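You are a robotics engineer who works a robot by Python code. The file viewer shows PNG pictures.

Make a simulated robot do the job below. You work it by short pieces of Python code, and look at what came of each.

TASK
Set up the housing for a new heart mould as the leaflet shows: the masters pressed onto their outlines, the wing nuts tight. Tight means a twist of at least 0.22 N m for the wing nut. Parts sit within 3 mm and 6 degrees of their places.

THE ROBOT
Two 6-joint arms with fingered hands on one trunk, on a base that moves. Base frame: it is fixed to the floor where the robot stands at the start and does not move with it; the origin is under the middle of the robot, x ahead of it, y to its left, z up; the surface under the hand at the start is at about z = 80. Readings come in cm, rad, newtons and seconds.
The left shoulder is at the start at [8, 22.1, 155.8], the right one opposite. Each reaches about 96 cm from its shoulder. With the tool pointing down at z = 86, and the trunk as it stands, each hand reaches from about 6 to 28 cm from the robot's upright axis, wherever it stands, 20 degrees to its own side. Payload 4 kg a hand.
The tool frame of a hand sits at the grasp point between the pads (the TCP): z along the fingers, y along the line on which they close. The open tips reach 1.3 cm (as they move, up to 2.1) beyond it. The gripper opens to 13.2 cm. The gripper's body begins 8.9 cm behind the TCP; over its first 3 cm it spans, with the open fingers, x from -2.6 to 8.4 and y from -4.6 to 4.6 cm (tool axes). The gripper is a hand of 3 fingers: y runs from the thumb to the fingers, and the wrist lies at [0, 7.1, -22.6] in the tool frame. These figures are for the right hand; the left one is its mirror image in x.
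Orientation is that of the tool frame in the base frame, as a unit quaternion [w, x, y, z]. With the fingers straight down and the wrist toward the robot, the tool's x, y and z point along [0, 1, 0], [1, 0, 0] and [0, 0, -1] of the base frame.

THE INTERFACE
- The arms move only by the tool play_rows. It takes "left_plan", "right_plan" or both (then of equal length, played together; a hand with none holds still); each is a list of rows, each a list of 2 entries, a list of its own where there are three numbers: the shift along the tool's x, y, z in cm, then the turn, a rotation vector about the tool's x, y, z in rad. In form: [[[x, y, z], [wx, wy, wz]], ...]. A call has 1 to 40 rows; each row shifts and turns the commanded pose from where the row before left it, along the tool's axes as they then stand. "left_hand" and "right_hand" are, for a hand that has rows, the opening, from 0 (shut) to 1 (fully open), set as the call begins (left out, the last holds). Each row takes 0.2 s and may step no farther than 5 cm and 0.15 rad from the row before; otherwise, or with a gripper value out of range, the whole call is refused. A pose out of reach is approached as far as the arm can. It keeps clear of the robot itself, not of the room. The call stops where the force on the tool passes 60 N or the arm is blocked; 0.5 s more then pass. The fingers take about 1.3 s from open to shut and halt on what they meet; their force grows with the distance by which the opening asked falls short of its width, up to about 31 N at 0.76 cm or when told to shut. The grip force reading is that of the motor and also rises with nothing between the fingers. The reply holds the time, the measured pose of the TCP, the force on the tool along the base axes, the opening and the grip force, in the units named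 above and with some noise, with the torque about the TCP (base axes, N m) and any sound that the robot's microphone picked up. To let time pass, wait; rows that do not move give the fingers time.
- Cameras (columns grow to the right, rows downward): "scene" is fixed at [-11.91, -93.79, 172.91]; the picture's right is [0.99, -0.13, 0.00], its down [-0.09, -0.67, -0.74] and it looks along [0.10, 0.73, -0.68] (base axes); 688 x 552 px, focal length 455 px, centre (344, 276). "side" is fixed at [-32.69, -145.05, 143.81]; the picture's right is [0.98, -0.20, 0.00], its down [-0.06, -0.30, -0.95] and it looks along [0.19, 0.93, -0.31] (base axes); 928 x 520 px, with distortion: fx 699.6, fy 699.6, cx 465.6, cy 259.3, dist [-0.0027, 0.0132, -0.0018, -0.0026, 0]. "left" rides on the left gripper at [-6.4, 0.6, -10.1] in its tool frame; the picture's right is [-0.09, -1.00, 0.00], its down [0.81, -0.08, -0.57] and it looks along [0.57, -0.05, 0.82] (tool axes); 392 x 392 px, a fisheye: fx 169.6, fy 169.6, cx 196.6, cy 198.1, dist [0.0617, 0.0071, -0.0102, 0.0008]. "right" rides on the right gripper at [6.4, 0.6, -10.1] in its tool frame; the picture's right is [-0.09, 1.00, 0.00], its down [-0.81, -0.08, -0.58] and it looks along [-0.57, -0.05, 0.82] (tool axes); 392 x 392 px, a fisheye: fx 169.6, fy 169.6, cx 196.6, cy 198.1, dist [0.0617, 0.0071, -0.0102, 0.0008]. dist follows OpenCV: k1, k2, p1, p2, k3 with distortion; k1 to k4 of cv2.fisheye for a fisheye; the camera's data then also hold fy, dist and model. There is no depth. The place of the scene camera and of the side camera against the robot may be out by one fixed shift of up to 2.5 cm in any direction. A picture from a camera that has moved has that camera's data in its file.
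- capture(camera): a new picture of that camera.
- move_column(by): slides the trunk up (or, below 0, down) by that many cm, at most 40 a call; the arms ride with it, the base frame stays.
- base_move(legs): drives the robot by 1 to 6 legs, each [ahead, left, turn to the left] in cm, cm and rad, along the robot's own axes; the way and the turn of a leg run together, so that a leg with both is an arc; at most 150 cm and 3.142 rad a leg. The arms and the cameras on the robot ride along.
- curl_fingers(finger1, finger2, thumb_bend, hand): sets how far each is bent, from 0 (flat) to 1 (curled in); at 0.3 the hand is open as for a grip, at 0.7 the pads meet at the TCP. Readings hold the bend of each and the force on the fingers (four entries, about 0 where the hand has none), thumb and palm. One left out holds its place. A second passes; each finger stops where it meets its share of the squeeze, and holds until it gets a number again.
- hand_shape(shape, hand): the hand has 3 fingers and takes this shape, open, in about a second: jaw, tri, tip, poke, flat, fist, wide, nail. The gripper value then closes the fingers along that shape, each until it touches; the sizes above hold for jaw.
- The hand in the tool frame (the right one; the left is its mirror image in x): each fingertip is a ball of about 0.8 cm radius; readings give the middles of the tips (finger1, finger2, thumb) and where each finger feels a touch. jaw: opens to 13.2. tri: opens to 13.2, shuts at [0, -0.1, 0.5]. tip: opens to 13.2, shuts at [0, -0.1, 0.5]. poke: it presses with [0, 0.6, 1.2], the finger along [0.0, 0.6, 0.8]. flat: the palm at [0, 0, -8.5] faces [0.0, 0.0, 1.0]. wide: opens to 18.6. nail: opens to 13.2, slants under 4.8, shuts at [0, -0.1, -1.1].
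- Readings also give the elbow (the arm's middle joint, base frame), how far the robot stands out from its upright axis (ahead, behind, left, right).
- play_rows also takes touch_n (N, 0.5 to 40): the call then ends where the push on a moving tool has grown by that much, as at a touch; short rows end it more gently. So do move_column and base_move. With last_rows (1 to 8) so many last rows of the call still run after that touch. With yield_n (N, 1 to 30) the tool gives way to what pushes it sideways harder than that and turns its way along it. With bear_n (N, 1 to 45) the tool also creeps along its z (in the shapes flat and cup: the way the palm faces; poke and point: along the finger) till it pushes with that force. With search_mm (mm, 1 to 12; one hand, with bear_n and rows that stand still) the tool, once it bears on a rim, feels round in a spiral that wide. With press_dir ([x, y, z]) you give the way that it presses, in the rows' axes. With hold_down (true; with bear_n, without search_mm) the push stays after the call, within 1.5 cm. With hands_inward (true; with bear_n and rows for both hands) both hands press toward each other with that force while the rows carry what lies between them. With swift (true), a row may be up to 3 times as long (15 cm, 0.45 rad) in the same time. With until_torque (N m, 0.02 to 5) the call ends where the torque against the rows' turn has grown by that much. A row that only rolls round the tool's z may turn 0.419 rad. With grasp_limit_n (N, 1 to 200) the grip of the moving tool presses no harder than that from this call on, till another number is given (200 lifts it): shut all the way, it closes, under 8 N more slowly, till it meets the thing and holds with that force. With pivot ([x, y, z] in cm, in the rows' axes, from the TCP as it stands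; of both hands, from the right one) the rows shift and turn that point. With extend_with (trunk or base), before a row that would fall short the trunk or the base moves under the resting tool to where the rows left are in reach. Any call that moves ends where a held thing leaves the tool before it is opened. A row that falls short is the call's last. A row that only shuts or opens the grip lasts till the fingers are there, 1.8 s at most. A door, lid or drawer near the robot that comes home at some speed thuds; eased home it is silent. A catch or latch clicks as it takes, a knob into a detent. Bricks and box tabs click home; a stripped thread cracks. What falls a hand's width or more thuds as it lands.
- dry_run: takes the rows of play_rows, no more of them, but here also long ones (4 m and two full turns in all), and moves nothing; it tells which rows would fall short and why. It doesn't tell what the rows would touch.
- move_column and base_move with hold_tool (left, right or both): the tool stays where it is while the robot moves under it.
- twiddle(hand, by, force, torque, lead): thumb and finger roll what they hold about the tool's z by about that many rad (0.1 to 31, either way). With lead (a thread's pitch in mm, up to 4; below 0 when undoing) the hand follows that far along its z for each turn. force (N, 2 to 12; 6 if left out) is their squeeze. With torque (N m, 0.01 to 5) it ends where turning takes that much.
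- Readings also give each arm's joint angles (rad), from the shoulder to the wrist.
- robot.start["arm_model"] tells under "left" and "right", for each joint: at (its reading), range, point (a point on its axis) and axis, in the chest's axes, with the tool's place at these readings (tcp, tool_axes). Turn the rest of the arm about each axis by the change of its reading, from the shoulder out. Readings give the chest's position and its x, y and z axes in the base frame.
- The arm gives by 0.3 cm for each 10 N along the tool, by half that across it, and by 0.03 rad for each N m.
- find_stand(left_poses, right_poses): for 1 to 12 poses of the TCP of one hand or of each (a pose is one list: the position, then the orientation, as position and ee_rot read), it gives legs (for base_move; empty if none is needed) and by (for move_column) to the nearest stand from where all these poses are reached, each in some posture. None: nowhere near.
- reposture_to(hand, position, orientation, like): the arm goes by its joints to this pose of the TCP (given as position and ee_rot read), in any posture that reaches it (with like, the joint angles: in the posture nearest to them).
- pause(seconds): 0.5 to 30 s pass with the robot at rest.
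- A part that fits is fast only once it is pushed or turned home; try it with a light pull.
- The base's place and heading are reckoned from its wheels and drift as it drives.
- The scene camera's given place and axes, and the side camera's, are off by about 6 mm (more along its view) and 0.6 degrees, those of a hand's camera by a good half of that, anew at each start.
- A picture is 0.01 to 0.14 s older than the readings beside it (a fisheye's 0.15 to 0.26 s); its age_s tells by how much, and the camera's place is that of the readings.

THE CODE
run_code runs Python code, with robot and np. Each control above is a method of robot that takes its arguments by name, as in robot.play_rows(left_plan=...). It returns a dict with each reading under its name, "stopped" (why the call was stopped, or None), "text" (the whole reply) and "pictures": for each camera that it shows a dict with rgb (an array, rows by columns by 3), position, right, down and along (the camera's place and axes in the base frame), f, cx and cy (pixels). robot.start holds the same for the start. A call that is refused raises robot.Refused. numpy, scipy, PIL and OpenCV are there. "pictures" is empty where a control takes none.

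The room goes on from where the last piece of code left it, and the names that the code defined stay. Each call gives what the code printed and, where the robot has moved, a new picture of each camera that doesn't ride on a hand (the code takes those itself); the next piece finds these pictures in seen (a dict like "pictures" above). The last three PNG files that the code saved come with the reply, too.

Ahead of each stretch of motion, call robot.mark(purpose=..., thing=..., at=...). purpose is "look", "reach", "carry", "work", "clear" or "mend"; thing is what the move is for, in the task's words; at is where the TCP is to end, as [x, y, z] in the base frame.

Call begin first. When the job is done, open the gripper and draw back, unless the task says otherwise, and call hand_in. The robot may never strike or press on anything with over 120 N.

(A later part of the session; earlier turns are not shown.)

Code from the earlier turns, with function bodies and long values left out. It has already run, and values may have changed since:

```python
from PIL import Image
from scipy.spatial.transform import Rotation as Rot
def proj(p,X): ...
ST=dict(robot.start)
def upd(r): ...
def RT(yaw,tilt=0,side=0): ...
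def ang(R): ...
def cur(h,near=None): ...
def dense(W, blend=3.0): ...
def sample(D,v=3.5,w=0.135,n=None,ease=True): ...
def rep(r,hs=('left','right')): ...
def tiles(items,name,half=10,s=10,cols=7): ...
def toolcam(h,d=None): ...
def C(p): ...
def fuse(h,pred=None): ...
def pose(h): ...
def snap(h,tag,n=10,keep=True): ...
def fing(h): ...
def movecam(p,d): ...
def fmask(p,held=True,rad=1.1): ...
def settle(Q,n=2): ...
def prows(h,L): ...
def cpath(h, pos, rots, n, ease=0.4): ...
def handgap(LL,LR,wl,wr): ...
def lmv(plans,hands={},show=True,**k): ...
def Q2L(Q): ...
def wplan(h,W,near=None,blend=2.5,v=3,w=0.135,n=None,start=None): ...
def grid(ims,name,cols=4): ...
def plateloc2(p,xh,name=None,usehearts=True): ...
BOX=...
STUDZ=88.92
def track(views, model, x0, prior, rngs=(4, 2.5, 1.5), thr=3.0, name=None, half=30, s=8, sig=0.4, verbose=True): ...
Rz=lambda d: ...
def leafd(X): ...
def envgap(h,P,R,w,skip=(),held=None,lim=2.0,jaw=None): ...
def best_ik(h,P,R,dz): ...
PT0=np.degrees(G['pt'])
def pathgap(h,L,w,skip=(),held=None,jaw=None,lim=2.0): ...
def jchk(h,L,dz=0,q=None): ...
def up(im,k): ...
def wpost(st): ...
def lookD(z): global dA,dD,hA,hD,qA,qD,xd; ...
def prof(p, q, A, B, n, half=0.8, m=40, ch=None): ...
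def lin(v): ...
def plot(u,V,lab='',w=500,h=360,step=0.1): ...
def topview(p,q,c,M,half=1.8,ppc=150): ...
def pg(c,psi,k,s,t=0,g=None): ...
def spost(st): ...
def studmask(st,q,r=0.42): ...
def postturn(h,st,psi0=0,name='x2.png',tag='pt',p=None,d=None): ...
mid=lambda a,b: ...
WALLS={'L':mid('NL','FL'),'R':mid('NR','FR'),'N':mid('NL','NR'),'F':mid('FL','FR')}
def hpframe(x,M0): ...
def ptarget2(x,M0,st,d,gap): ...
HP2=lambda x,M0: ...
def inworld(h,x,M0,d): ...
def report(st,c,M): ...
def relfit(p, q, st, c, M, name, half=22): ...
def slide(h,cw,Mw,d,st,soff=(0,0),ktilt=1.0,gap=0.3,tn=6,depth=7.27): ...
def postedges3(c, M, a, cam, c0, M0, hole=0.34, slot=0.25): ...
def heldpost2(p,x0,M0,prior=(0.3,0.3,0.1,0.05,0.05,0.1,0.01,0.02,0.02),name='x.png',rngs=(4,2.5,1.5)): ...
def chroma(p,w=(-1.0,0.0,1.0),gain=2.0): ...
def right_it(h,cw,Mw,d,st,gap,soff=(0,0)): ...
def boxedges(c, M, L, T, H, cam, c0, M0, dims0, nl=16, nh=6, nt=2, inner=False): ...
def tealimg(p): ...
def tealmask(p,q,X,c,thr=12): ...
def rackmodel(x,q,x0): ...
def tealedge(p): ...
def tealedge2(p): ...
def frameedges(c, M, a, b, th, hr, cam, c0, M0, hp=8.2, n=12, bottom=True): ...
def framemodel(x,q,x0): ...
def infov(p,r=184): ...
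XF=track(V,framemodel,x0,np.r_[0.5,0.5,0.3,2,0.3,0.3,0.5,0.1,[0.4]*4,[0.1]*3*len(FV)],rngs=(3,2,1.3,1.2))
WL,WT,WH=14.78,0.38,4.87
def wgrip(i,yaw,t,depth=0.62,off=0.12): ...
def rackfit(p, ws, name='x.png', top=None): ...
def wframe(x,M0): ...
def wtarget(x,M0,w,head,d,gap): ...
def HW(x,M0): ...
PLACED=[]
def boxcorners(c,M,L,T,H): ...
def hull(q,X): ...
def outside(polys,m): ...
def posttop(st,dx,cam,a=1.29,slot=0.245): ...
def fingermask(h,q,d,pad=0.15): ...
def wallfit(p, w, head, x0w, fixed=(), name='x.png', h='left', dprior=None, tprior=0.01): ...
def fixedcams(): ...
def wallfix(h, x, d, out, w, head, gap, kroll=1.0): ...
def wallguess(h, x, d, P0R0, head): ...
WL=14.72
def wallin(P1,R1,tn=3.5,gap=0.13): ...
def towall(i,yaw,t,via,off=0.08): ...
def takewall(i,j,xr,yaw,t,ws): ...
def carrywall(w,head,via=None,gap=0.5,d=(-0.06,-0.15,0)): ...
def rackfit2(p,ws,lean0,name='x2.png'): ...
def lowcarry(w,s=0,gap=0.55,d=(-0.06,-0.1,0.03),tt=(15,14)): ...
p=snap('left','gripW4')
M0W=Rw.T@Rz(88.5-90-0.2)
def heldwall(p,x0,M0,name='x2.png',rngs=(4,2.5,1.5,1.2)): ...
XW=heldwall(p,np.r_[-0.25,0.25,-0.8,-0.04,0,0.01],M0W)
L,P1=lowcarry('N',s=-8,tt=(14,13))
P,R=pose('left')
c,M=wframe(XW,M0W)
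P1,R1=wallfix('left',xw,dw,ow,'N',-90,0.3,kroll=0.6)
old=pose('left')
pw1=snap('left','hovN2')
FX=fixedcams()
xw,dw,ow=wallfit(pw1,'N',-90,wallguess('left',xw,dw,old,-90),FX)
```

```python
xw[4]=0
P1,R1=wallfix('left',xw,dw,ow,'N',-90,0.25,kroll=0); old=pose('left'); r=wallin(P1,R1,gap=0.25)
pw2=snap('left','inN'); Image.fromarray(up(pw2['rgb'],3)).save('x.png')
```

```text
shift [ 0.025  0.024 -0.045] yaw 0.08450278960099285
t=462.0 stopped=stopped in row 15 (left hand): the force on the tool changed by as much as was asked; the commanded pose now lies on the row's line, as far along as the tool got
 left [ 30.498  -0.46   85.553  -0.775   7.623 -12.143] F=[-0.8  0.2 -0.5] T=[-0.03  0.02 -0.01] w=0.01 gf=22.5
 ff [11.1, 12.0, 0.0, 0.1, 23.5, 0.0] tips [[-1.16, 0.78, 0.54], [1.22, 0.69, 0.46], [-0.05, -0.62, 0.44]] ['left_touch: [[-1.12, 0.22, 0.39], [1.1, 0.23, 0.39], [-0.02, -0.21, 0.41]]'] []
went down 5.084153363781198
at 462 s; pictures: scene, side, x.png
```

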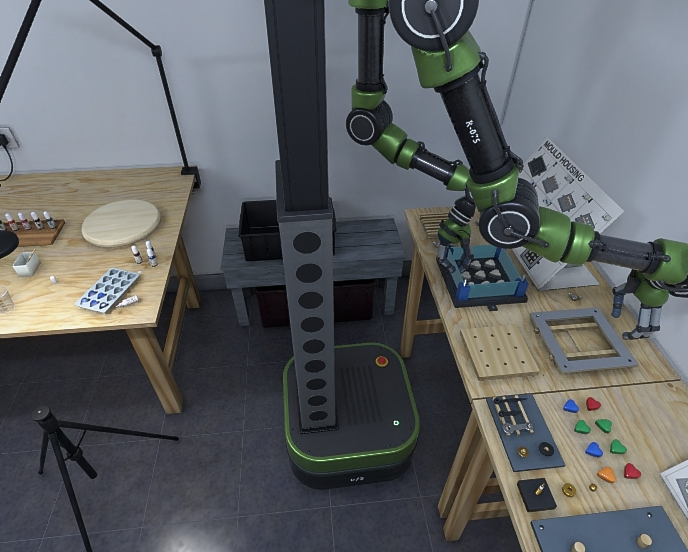

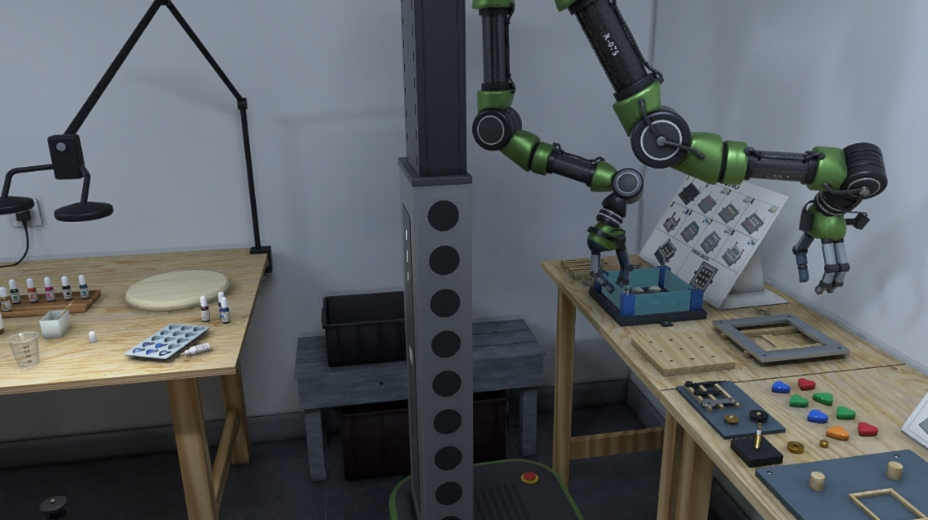

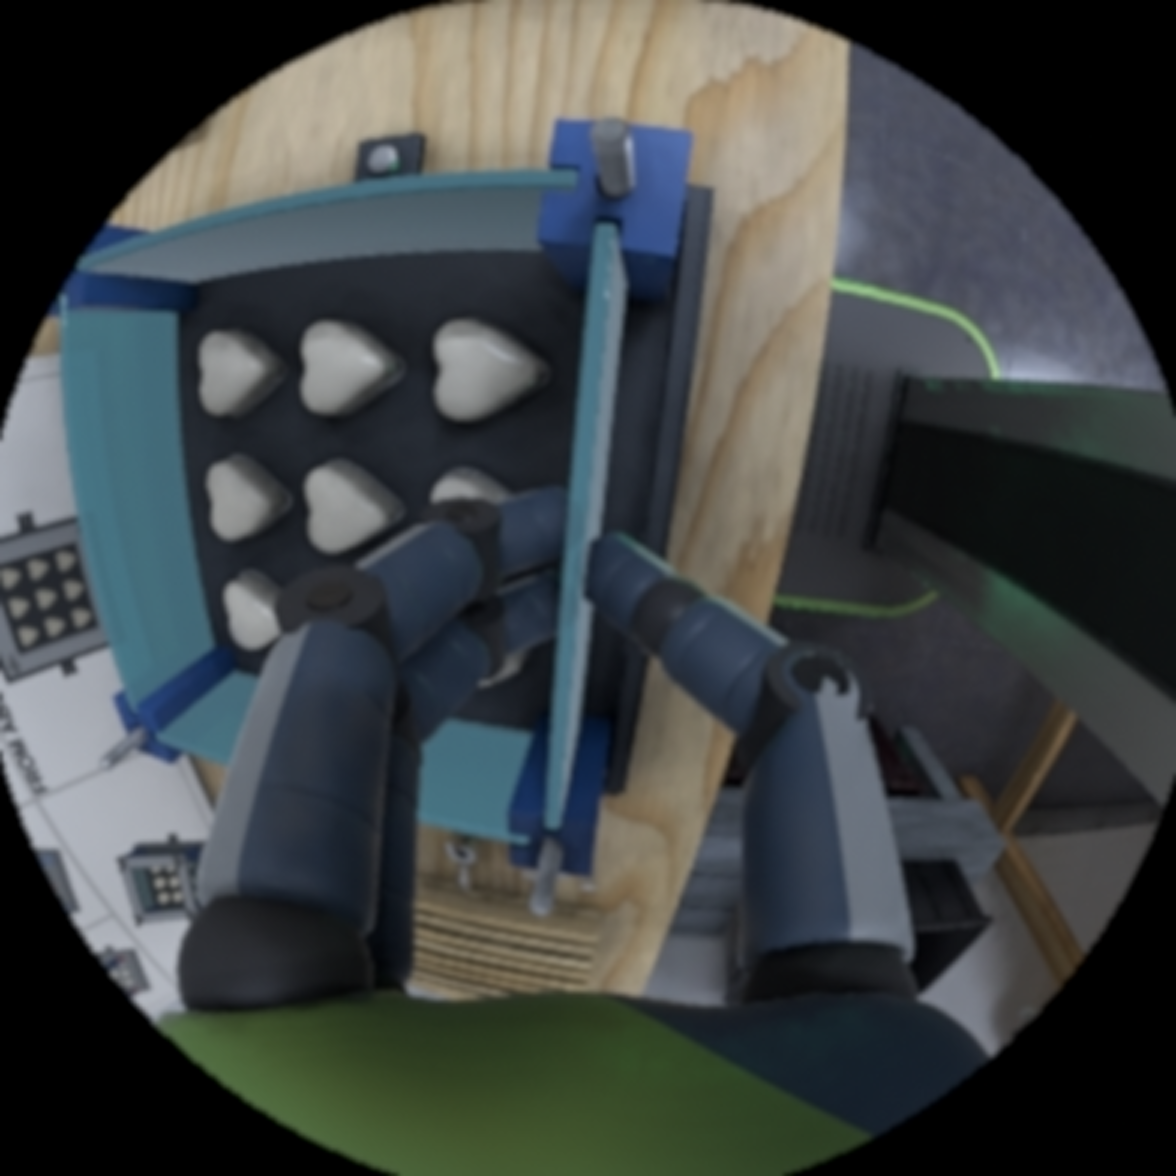

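```python
PLACED.append('N'); BOX['wN']=(WALLS['N'],0.2,7.4,81.6,86.55,np.radians(PT0))
FC=XF[:3].copy(); FROT=XF[3]; FTH=0.77
def fgrip(c,rot,t=0,depth=0.33,tl=None):
    out={}
    for h,sg in(('left',1),('right',-1)):
        R=RT(rot+90*sg,t,0); out[h]=(np.r_[c[:2],c[2]-depth]+Rz(rot)@[0,8.2*sg,0]-R[:,2]*0.42,R)
    return out
for t in(0,2):
  g=fgrip(FC,FROT,t); pl=fgrip(np.array([38.6,-0.7,90.2]),PT0,t)
  for dz in(-8,-10,-12,-14,-16):
    print(t,dz,[(h,best_ik(h,*g[h],dz)[0],best_ik(h,*pl[h],dz)[0]) for h in g])
print({h:envgap(h,*g[h],3.5,jaw=True,skip=('frL','frR','rails'),lim=3) for h in g}, handgap([g['left']],[g['right']],3.5,3.5))
for h in g:
    q=best_ik(h,*g[h],-12)[1]; print(h,q)
```

```text
0 -8 [('left', -9, 0.48), ('right', 0.43, 0.49)]
0 -10 [('left', -9, 0.43), ('right', 0.36, 0.44)]
0 -12 [('left', 0.35, 0.39), ('right', 0.31, 0.4)]
0 -14 [('left', 0.57, 0.34), ('right', 0.25, 0.35)]
0 -16 [('left', 0.71, 0.29), ('right', 0.2, 0.3)]
2 -8 [('left', -9, 0.48), ('right', 0.44, 0.49)]
2 -10 [('left', -9, 0.43), ('right', 0.37, 0.44)]
2 -12 [('left', 0.25, 0.38), ('right', 0.32, 0.4)]
2 -14 [('left', 0.54, 0.34), ('right', 0.26, 0.35)]
2 -16 [('left', 0.68, 0.29), ('right', 0.21, 0.3)]
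{'left': {'table': 0.7}, 'right': {'table': 0.7}} [2.422]
left [-0.615  0.825  0.287  0.745 -0.855  1.737]
right [ 0.378  0.392  1.057  0.618 -1.692  1.213]
at 462 s; pictures: none, as the robot has not moved
```

```python
g=fgrip(FC,FROT,1); ZH=98.6
c0=cur('left',0); aL=ang(g['left'][1]); hl=g['left'][0]+[0,0.23,0]
Q=wplan('left',[np.r_[c0[:2],90.2,c0[3:]],np.r_[42,-7,93.5,45,8,-8],np.r_[hl[:2],ZH,aL]],near=0,blend=3,v=3.8); LL=[pose('left')]+Q2L(Q); n=len(LL)
hr=np.r_[(g['right'][0]+[0,-0.23,0])[:2],ZH]; LR=[pose('right')]*(n-5)+cpath('right',[(1,hr)],[(1,g['right'][1])],5)
jchk('left',LL); jchk('right',LR); print(pathgap('left',LL[3:],3.3,jaw=True),envgap('left',*pose('left'),3.3,jaw=True),handgap(LL,LR,3.3,3.3).min())
print(robot.dry_run(left_plan=prows('left',LL),right_plan=prows('right',LR))['text'])
```

```text
left n 16 bad [] margins [1.259 1.019 0.721 2.224 0.178 1.06 ] end [-0.606  0.648  0.756  0.639 -1.081  1.942] dq 0.13
right n 16 bad [] margins [1.475 1.529 1.099 2.205 0.197 1.716] end [ 0.389  0.377  1.203  0.647 -1.81   1.286] dq 0.02
{} {'plate': 1.9, 'wN': 1.3, 'hNM': 1.6} 3.0933817157264807
every row is in reach
left fingertips at the last pose, as now bent (base frame): [[57.4, -17.3, 98.3], [55.0, -17.3, 98.3], [56.2, -18.7, 98.4]]
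right fingertips at the last pose, as now bent (base frame): [[57.1, -38.0, 98.2], [54.7, -38.1, 98.2], [56.0, -32.0, 98.2]]
at 462 s; pictures: scene, side
```

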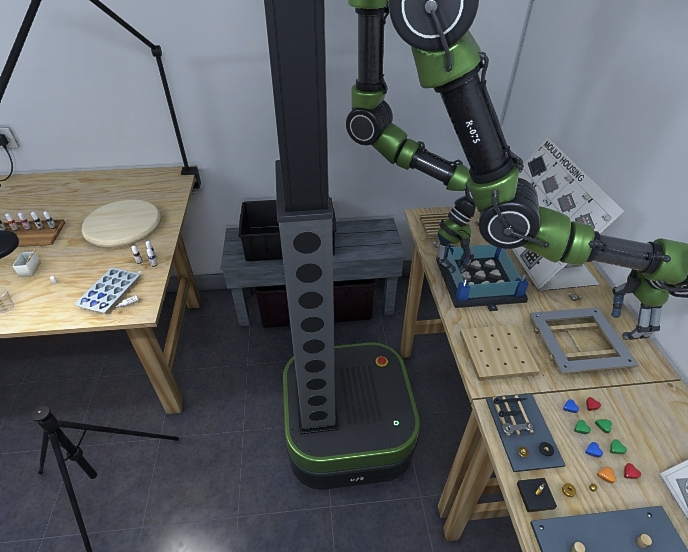

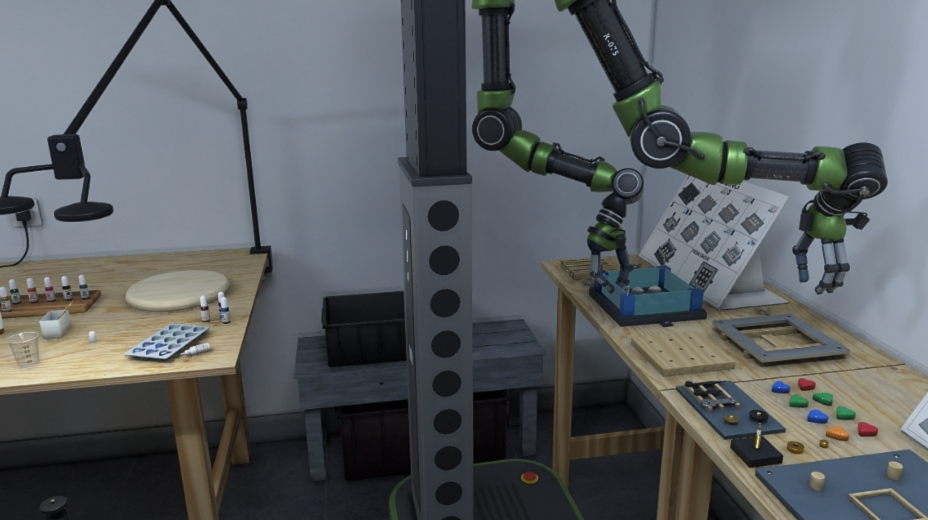

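```python
robot.mark(purpose='reach',thing='frame',at=g['left'][0].tolist())
r=lmv({'left':LL,'right':LR},{'left':3.3/13.2,'right':3.3/13.2})
r=upd(robot.move_column(by=-13.5)); fuse('left'); fuse('right'); rep(r); fing('left'); fing('right')
fL=snap('left','hovFrL'); fR=snap('right','hovFrR'); Image.fromarray(np.hstack([up(fL['rgb'],2),up(fR['rgb'],2)])).save('hov.png')
def framefit(p,c0,rot0,name=None,rails=True,tilt=0.002,rngs=(3,2,1.3,1.2),q=None):
    q=C(p) if q is None else q; fr=lambda x:(x[:3],Rot.from_rotvec([x[3],x[4],0]).as_matrix()@Rz(x[5]))
    def mod(x,q,x0):
        X,T=frameedges(*fr(x),9.605,6.792,FTH,0.36,q['position'],*fr(x0),n=16)
        if rails: c,M=fr(x); R_=[[u,y,-FTH] for y in XF[8:12] for u in np.linspace(-5.5,5.5,8)]; X=np.vstack([X,np.array(R_)@M.T+c]); T=np.vstack([T,np.tile(M[:,0],(len(R_),1))])
        return X,T
    m1=fmask(p,False,rad=1.2); m2=infov(p); m=lambda e:m2(e) and m1(e)
    x=track([(p,q,m)],mod,np.r_[c0,0,0,rot0],[0.3,0.3,0.3,tilt,tilt,1],rngs=rngs); uv=proj(q,mod(x,q,x)[0]); uv=uv[[m(e) for e in uv]]
    if name: tiles([(p,[196,170],'',uv)],name,half=170,s=2.5 if False else 3,cols=1)
    return x
xl=framefit(fL,FC,FROT,'a.png'); xr_=framefit(fR,FC,FROT,'b.png'); grid([np.array(Image.open(n)) for n in('a.png','b.png')],'hov.png',2)
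```

```text
t=467.4 stopped=None
 left [ 56.351 -18.263  98.71   89.112   0.948  -0.105] F=[ 0.  -0.4 -0.3] T=[ 0.   -0.02 -0.02] w=3.49 gf=0.0
 right [ 55.893 -35.058  98.629 -91.133   0.805  -0.138] F=[-0.6  0.6 -0.5] T=[ 0.   -0.02  0.02] w=3.30 gf=0.0
t=469.6 stopped=None
 left [ 56.345 -18.201  85.327  89.259   0.83   -0.239] F=[ 0.4 -0.5 -0.4] T=[ 0.02 -0.01  0.  ] w=3.49 gf=0.1
 right [ 55.951 -35.011  85.206 -91.128   0.702  -0.108] F=[ 0.1 -0.3  0.2] T=[0.   0.01 0.01] w=3.30 gf=0.0
 ff [0.0, 0.0, 0.1, 0.0, 0.1, 0.0] tips [[-1.19, 2.38, 0.51], [1.23, 2.41, 0.54], [0.04, -2.58, 0.39]] [] []
 ff [0.0, 0.0, 0.1, 0.1, 0.0, 0.0] tips [[1.14, 2.51, 0.52], [-1.17, 2.33, 0.51], [0.05, -2.59, 0.34]] [] []
fit [ 55.971 -26.649  82.036   0.003  -0.004  -1.291] n [168] med px 0.14 in 0.96
fit [ 56.051 -26.569  82.223   0.001  -0.001  -1.236] n [153] med px 0.18 in 0.95
at 470 s; pictures: scene, side, a.png, b.png
```

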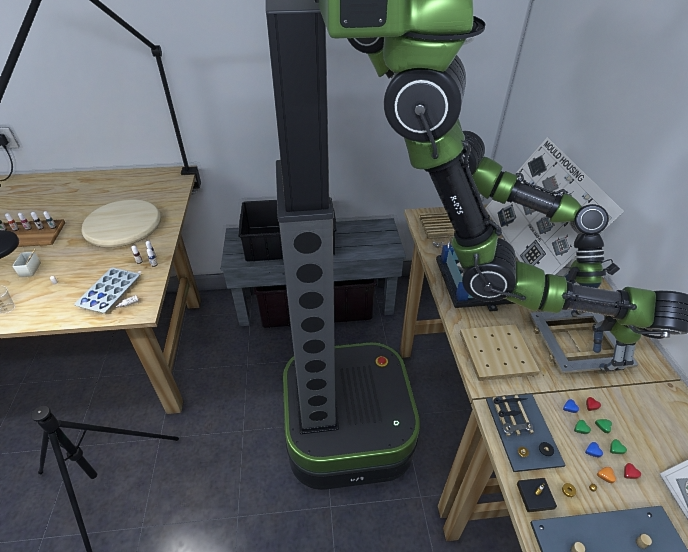

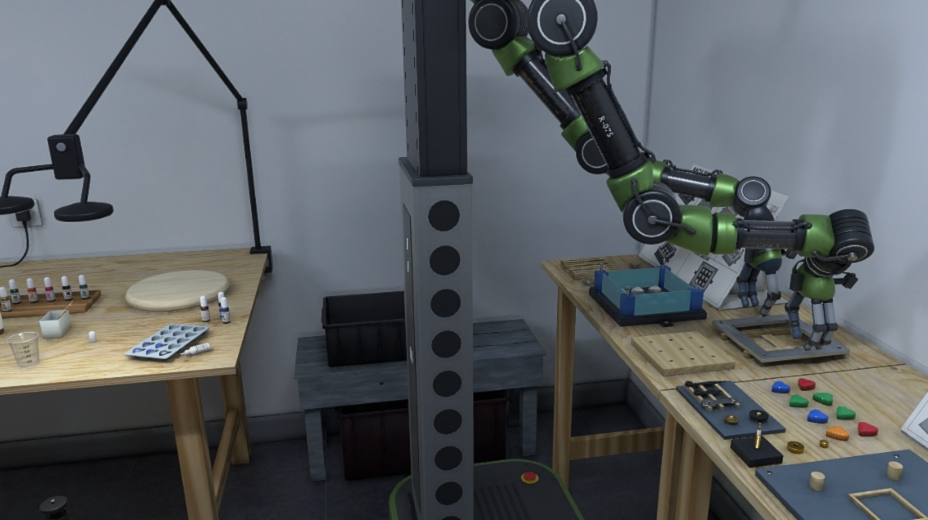

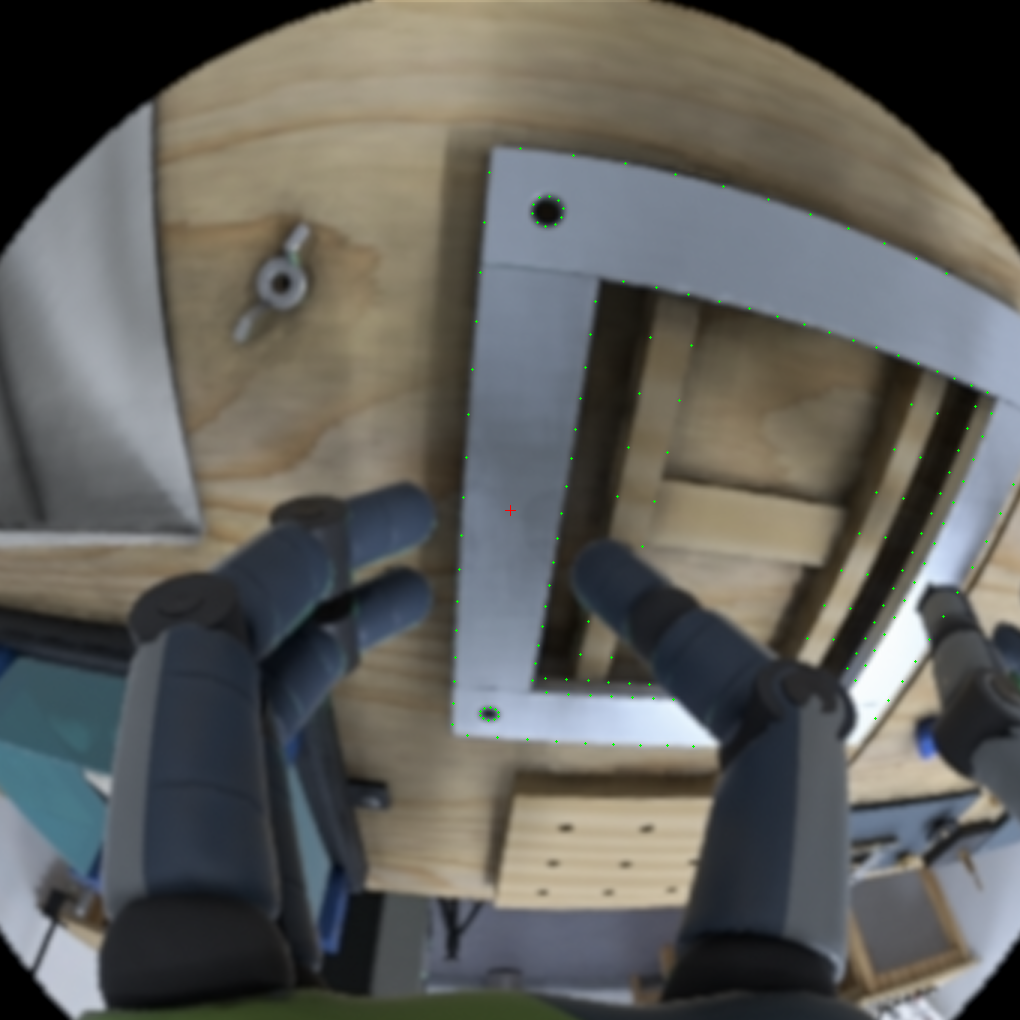

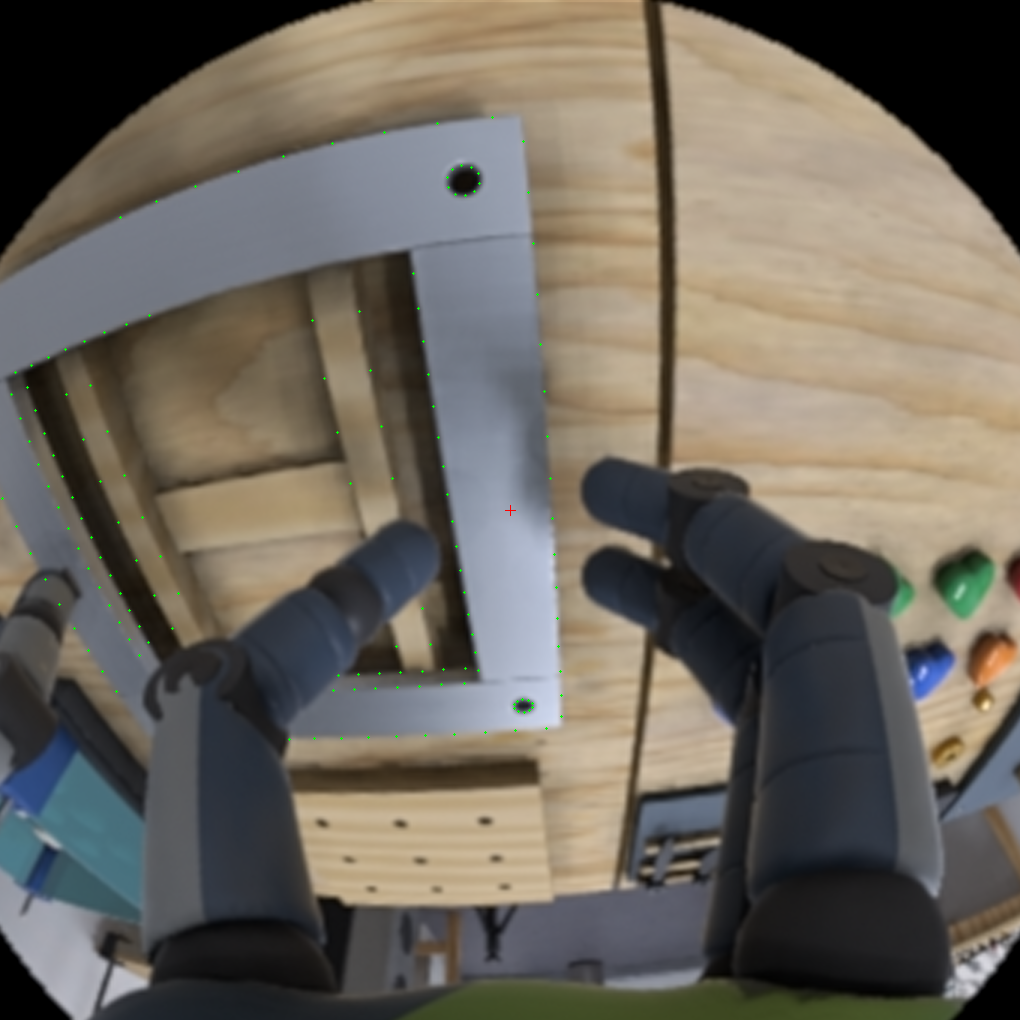

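```python
PL={}; FG={}
for h,sg,x,top in(('left',1,xl,82.1),('right',-1,xr_,82.22)):
    R=RT(x[5]+90*sg,2,0); th=np.r_[x[:2],top-0.36]+Rz(x[5])@[0,sg*(6.792-0.91),0]; P=th-R@np.array([0,-2.58,0.37]); FG[h]=(P,R); print(h,P)
    P0=pose(h)[0]; PL[h]=[(np.r_[P[:2],z],R) for z in(P0[2]-0.8,P[2]+1.0,P[2]+0.4,P[2])]+[(P,R)]; jchk(h,PL[h])
r=lmv(PL,touch_n=5); fing('left'); fing('right')
fL=snap('left','atFrL'); fR=snap('right','atFrR')
xl=framefit(fL,xl[:3],xl[5],'a.png'); xr_=framefit(fR,xr_[:3],xr_[5],'b.png'); grid([np.array(Image.open(n)) for n in('a.png','b.png')],'hov.png',2)
for h,x in(('left',xl),('right',xr_)):
    P,R=pose(h); print(h,'tips against the frame',(np.array(ST[h+'_fingertips'])@R.T+P-x[:3])@Rz(x[5]))
```

```text
left [ 56.162 -18.204  82.2  ]
left n 5 bad [] margins [1.255 1.454 0.53  2.197 0.934 1.058] end [-0.612  0.71   0.565  0.665 -0.982  1.865] dq 0.08
right [ 55.868 -35.015  82.32 ]
right n 5 bad [] margins [1.485 1.518 1.095 2.232 0.215 1.718] end [ 0.382  0.375  1.13   0.622 -1.739  1.245] dq 0.04
t=472.3 stopped=None
 left [ 56.061 -18.158  82.165  88.614   1.906  -0.021] F=[0.4 0.4 1.2] T=[-0.02 -0.01  0.  ] w=3.43 gf=0.1
 right [ 55.816 -35.103  82.273 -91.091   2.067   0.004] F=[-0.6  0.   0.2] T=[-0.02  0.01  0.01] w=3.35 gf=0.0
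 ff [0.0, 0.0, 0.0, 0.0, 2.1, 0.1] tips [[-1.19, 2.38, 0.51], [1.23, 2.41, 0.54], [0.04, -2.58, 0.39]] ['left_touch: [-, -, [-0.02, -2.89, 0.5]]'] []
 ff [0.1, 0.0, 0.0, 0.0, 0.4, 0.0] tips [[1.14, 2.51, 0.52], [-1.17, 2.33, 0.51], [0.05, -2.59, 0.34]] ['right_touch: [-, -, [0.03, -1.85, 0.56]]'] []
fit [ 56.001 -26.704  82.073   0.004  -0.001  -1.179] n [151] med px 0.14 in 0.96
fit [ 56.083 -26.576  82.244   0.002   0.001  -1.226] n [135] med px 0.18 in 0.81
left tips against the frame [[ 1.083 10.937 -0.338]
 [-1.337 10.977 -0.368]
 [-0.165  5.98  -0.384]]
right tips against the frame [[  1.062 -11.054  -0.4  ]
 [ -1.249 -10.88   -0.397]
 [ -0.04   -5.954  -0.404]]
at 472 s; pictures: scene, side, a.png, b.png
```

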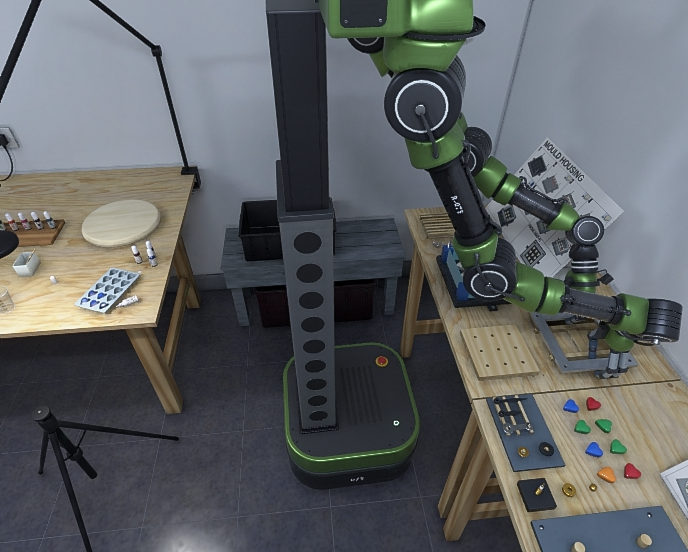

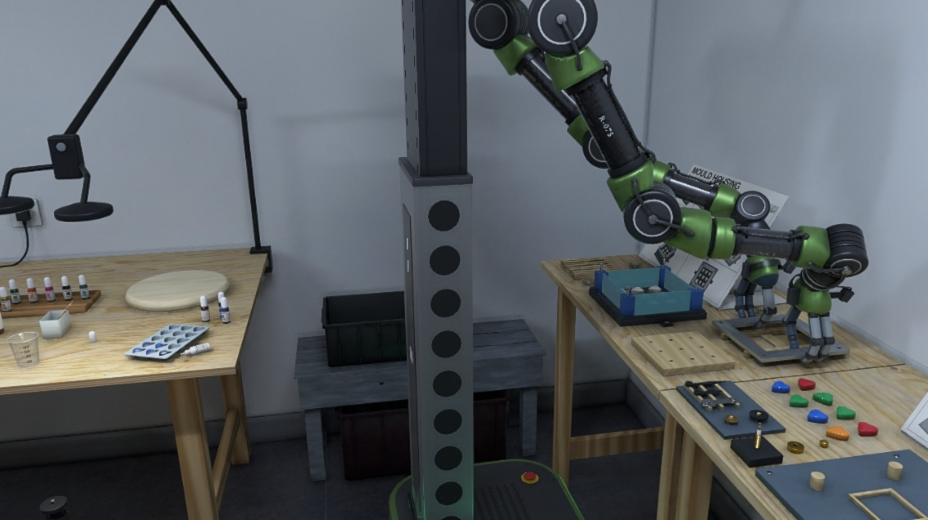

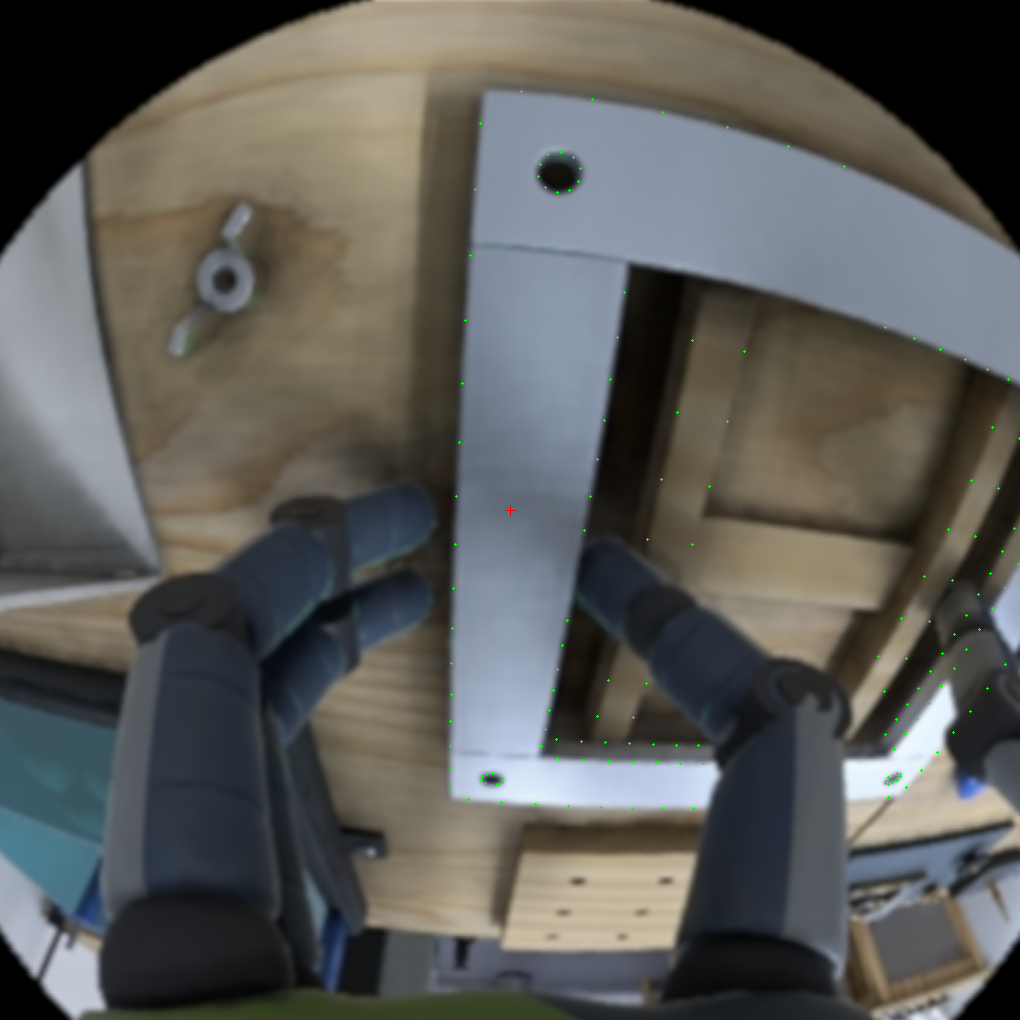

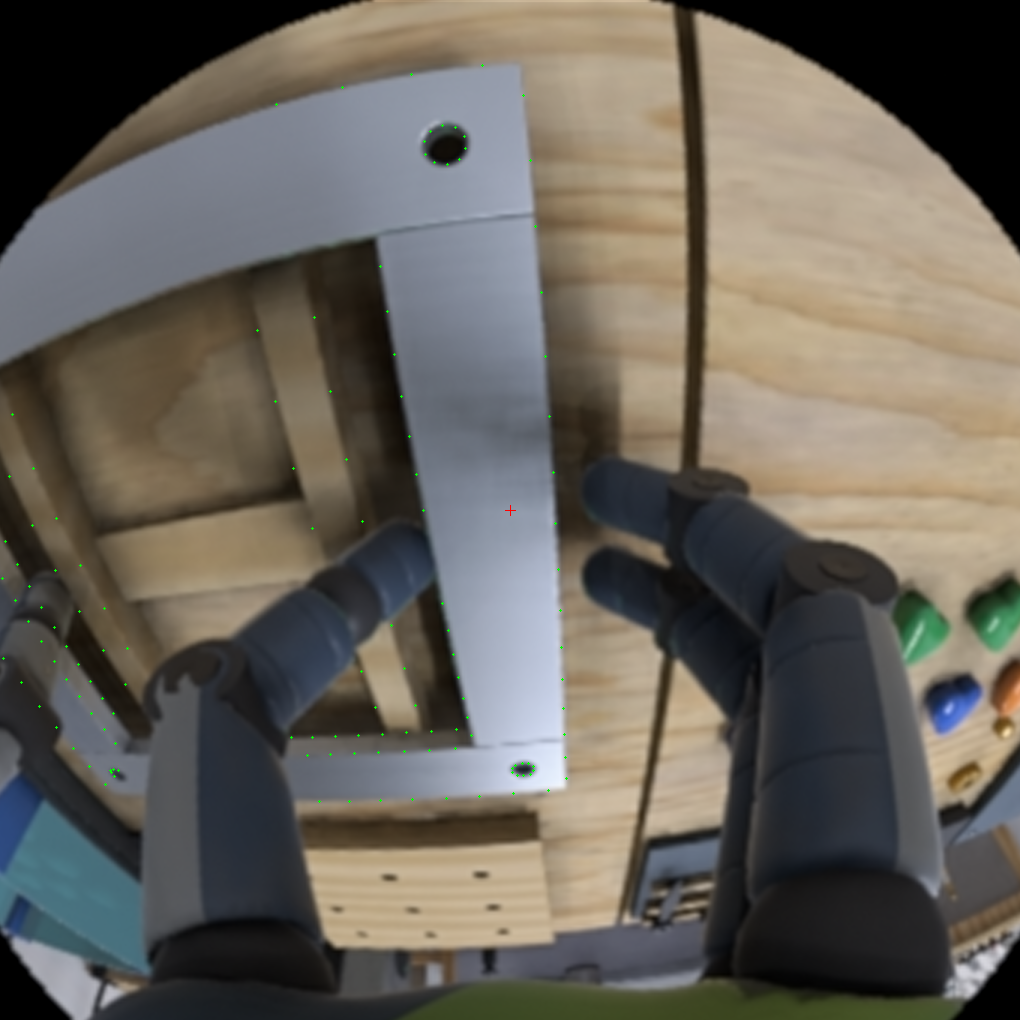

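```python
PL={}
for h in('left','right'):
    P,R=pose(h); PL[h]=[(P-R[:,1]*0.22+[0,0,0.03],R)]*4
r=lmv(PL,{'left':0,'right':0},grasp_limit_n=16); fing('left'); fing('right')
fL=snap('left','gripFrL'); fR=snap('right','gripFrR')
xl=framefit(fL,xl[:3],xl[5],'a.png',tilt=0.01); xr_=framefit(fR,xr_[:3],xr_[5],'b.png',tilt=0.01)
for h,x in(('left',xl),('right',xr_)):
    P,R=pose(h); print(h,'tips against the frame',(np.array(ST[h+'_fingertips'])@R.T+P-x[:3])@Rz(x[5]))
grid([np.array(Image.open(n))[::2,::2] for n in('a.png','b.png')],'hov.png',2); import os; os.remove('a.png'); os.remove('b.png')
```

```text
t=474.0 stopped=None
 left [ 56.072 -18.333  82.089  88.519   1.883  -0.025] F=[ 0.  -1.3 -0.5] T=[ 0.02 -0.03 -0.01] w=2.55 gf=16.5
 right [ 55.818 -34.937  82.262 -91.029   2.127   0.002] F=[ 0.8 -0.4 -0.6] T=[-0.01 -0.01  0.01] w=2.43 gf=15.8
 ff [7.0, 7.3, 0.0, 0.0, 14.4, 0.1] tips [[-1.14, 1.64, 0.43], [1.2, 1.67, 0.5], [-0.07, -2.26, 0.38]] ['left_touch: [[-1.21, 1.13, 0.56], [1.11, 1.08, 0.52], [-0.02, -1.75, 0.28]]'] []
 ff [7.6, 8.1, 0.0, 0.1, 15.8, 0.1] tips [[1.22, 1.91, 0.53], [-1.18, 1.91, 0.53], [0.04, -2.01, 0.26]] ['right_touch: [[1.2, 1.46, 0.47], [-1.06, 1.39, 0.49], [-0.01, -1.44, 0.36]]'] []
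fit [ 56.079 -26.82   82.128   0.002  -0.002  -1.271] n [154] med px 0.15 in 0.95
fit [ 56.057 -26.725  82.276   0.002   0.002  -1.146] n [136] med px 0.19 in 0.88
left tips against the frame [[ 0.952 10.134 -0.414]
 [-1.388 10.175 -0.484]
 [-0.133  6.238 -0.493]]
right tips against the frame [[  1.15  -10.141  -0.472]
 [ -1.25  -10.146  -0.472]
 [ -0.038  -6.216  -0.348]]
at 474 s; pictures: scene, side, hov.png
```

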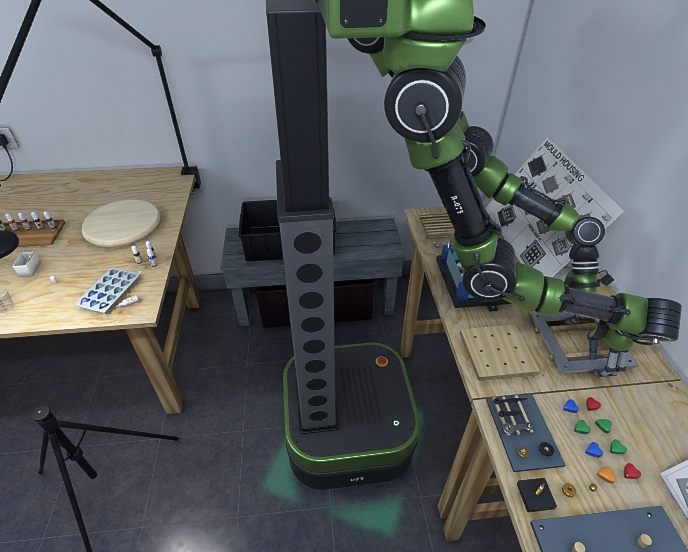

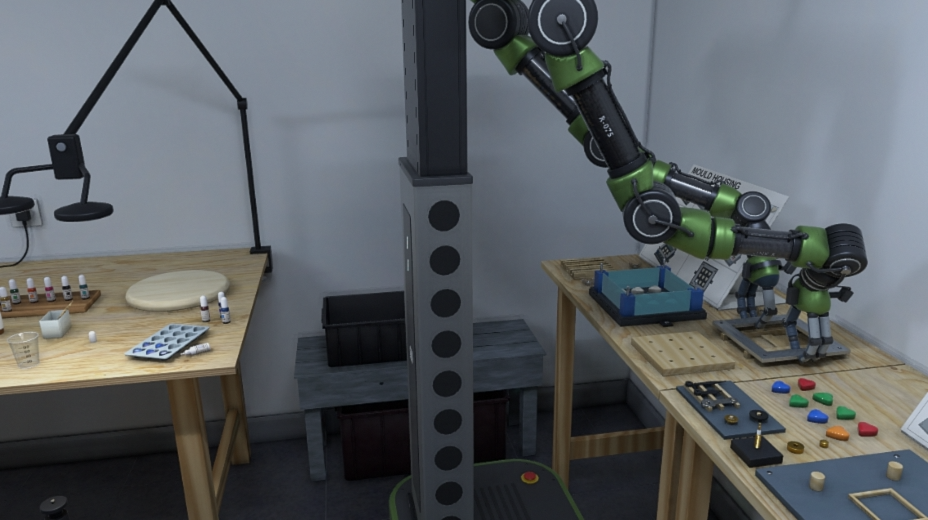

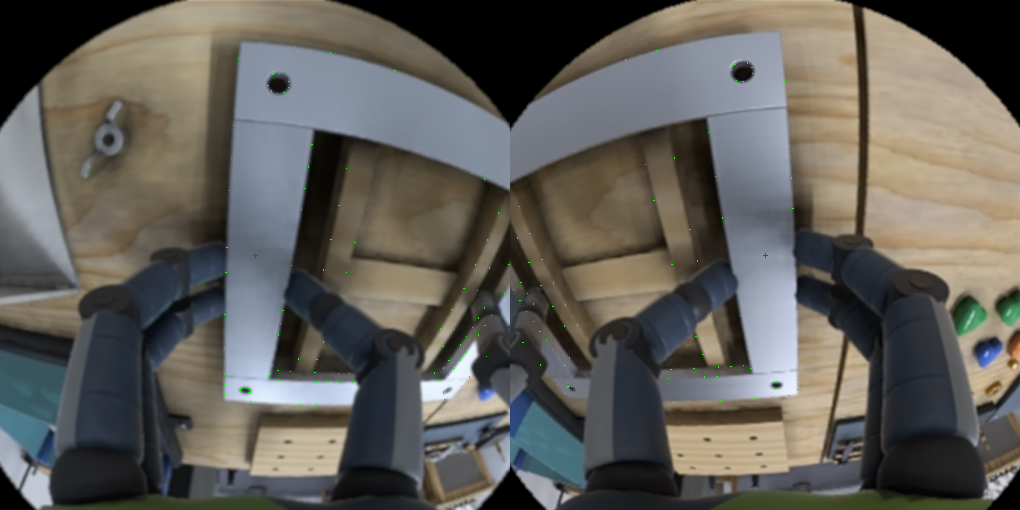

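```python
robot.mark(purpose='carry',thing='frame',at=[38.8,7.7,87.3])
r=upd(robot.move_column(by=9.5)); fuse('left'); fuse('right'); rep(r); fing('left'); fing('right')
fL=snap('left','liftFrL',keep=False); fR=snap('right','liftFrR',keep=False)
xl=framefit(fL,xl[:3]+[0,0,9.5],xl[5],None,rails=False,tilt=0.02); xr_=framefit(fR,xr_[:3]+[0,0,9.5],xr_[5],None,rails=False,tilt=0.02)
for k in('frN','frF','frL','frR'): BOX.pop(k,None)
fc=(xl[:3]+xr_[:3])/2; tgt=np.array([38.6+0.03,-0.70+0.08,STUDZ+FTH+0.6]); dyaw=PT0-(xl[5]+xr_[5])/2
Q=sample(dense([np.r_[fc,0],np.r_[45.5,-19.5,fc[2],dyaw/2],np.r_[tgt[:2],fc[2]-0.2,dyaw],np.r_[tgt,dyaw]],5),v=2.6); Q=settle(Q)
def rigid(fc,Q): return {h:[(Rz(q[3])@(pose(h)[0]-fc)+q[:3],Rz(q[3])@pose(h)[1]) for q in Q] for h in('left','right')}
PL=rigid(fc,Q)
for h in PL: jchk(h,PL[h]); print(pathgap(h,PL[h],2.5,jaw=True,lim=3))
print(min(leafd(np.array([q[:3]+[9.6,9.6,-0.8]]))[0] for q in Q), Q[:,:3].round(1).tolist())
print(robot.dry_run(left_plan=prows('left',PL['left']),right_plan=prows('right',PL['right']))['text'])
```

```text
t=475.8 stopped=None
 left [ 56.107 -18.302  91.593  88.45    1.99   -0.095] F=[ 0.3  0.9 -1.6] T=[0.03 0.02 0.02] w=2.53 gf=16.1
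 right [ 55.832 -35.002  91.668 -91.009   2.155   0.003] F=[ 0.3  0.2 -1.5] T=[0.   0.03 0.02] w=2.42 gf=16.2
 ff [6.9, 7.6, 0.0, 0.1, 13.9, 0.0] tips [[-1.14, 1.64, 0.43], [1.2, 1.67, 0.5], [-0.07, -2.26, 0.38]] ['left_touch: [[-1.19, 1.1, 0.5], [1.13, 1.18, 0.46], [0.01, -1.78, 0.25]]'] []
 ff [8.0, 8.2, 0.1, 0.0, 15.3, 0.0] tips [[1.22, 1.91, 0.53], [-1.18, 1.91, 0.53], [0.04, -2.01, 0.26]] ['right_touch: [[1.2, 1.44, 0.57], [-1.03, 1.41, 0.48], [0.01, -1.43, 0.42]]'] []
fit [ 56.064 -26.782  91.601   0.006   0.002  -1.387] n [124] med px 0.25 in 0.86
fit [ 56.049 -26.798  91.748   0.007   0.005  -1.149] n [106] med px 0.22 in 0.86
left n 17 bad [] margins [1.251 0.98  0.671 2.211 0.546 0.961] end [-0.248 -0.171  1.754  0.651 -1.447  1.753] dq 0.17
{'rodFR': 1.2, 'wL': 2.6}
right n 17 bad [] margins [1.494 0.964 0.764 2.201 0.218 1.212] end [-0.236 -0.188  1.774  0.643 -1.431  1.785] dq 0.09
{'wR': 2.9}
3.2654648147337233 [[55.1, -26.1, 91.7], [53.3, -24.9, 91.7], [51.3, -23.5, 91.7], [49.3, -22.1, 91.7], [47.4, -20.6, 91.7], [45.9, -18.7, 91.7], [44.6, -16.7, 91.6], [43.7, -14.4, 91.6], [42.8, -12.2, 91.6], [42.0, -9.9, 91.6], [41.2, -7.6, 91.5], [40.3, -5.3, 91.5], [39.5, -3.1, 91.5], [38.8, -1.0, 91.2], [38.6, -0.6, 90.3], [38.6, -0.6, 90.3], [38.6, -0.6, 90.3]]
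every row is in reach
left fingertips at the last pose, as now bent (base frame): [[39.9, 9.6, 89.9], [37.5, 9.7, 89.9], [38.6, 5.6, 89.9]]
right fingertips at the last pose, as now bent (base frame): [[39.6, -10.6, 89.9], [37.2, -10.5, 89.9], [38.5, -6.7, 89.9]]
at 476 s; pictures: scene, side
```

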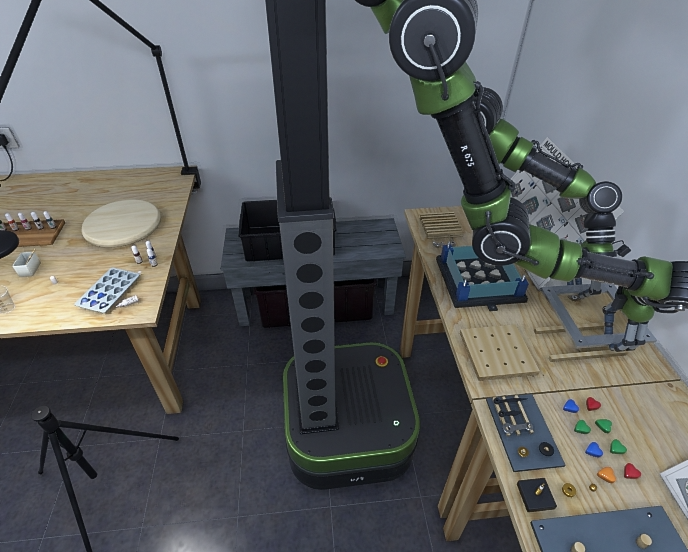

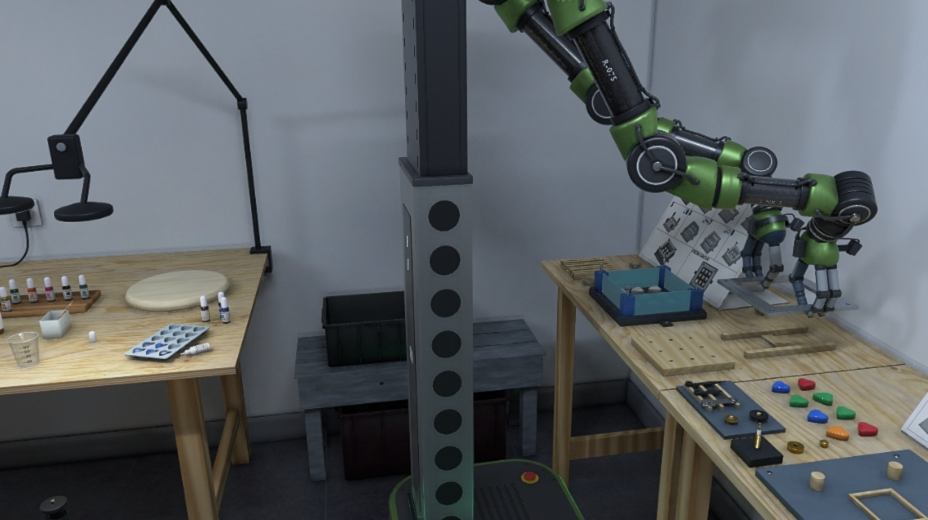

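```python
r=lmv(PL); fing('left'); fing('right')
fL=snap('left','hovStL'); fR=snap('right','hovStR'); FX=fixedcams()
Image.fromarray(np.hstack([up(fL['rgb'],2.3),up(fR['rgb'],2.3)])).save('hov.png')
dL=plateloc2(fL,None); dR=plateloc2(fR,None)
xl=framefit(fL,tgt,PT0,None,rails=False,tilt=0.02,q=movecam(fL,dL)); xr_=framefit(fR,tgt,PT0,None,rails=False,tilt=0.02,q=movecam(fR,dR))
```

```text
t=479.3 stopped=None
 left [38.61   8.088 90.47  88.46   1.854 -0.028] F=[-0.2  2.3 -2.1] T=[0.07 0.   0.02] w=2.53 gf=16.3
 right [ 38.446  -8.654  90.355 -91.012   2.249  -0.033] F=[ 0.1 -1.7 -1.2] T=[-0.01  0.04  0.03] w=2.40 gf=16.0
 ff [7.8, 7.7, 0.0, 0.0, 13.6, 0.0] tips [[-1.14, 1.64, 0.43], [1.2, 1.67, 0.5], [-0.07, -2.26, 0.38]] ['left_touch: [[-1.21, 1.21, 0.49], [1.13, 1.11, 0.51], [0.04, -1.61, 0.23]]'] []
 ff [8.0, 8.6, 0.0, 0.0, 14.5, 0.0] tips [[1.22, 1.91, 0.53], [-1.19, 1.91, 0.6], [0.04, -2.01, 0.26]] ['right_touch: [[1.23, 1.43, 0.55], [-1.27, 1.43, 0.49], [-0.04, -1.46, 0.41]]'] []
hand offset [-0.055 -0.058  0.183] [-0.013  0.005 -0.015] [31, 25, 24, 30, 32, 20] med 0.1
hand offset [-0.106 -0.054 -0.   ] [-0.003  0.013 -0.004] [30, 25, 32, 32, 30, 26, 27] med 0.06
fit [38.579 -0.453 90.516  0.017 -0.002 -1.245] n [125] med px 0.17 in 0.95
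fit [38.547 -0.502 90.502  0.019 -0.002 -1.   ] n [108] med px 0.26 in 0.88
at 479 s; pictures: scene, side, hov.png
```

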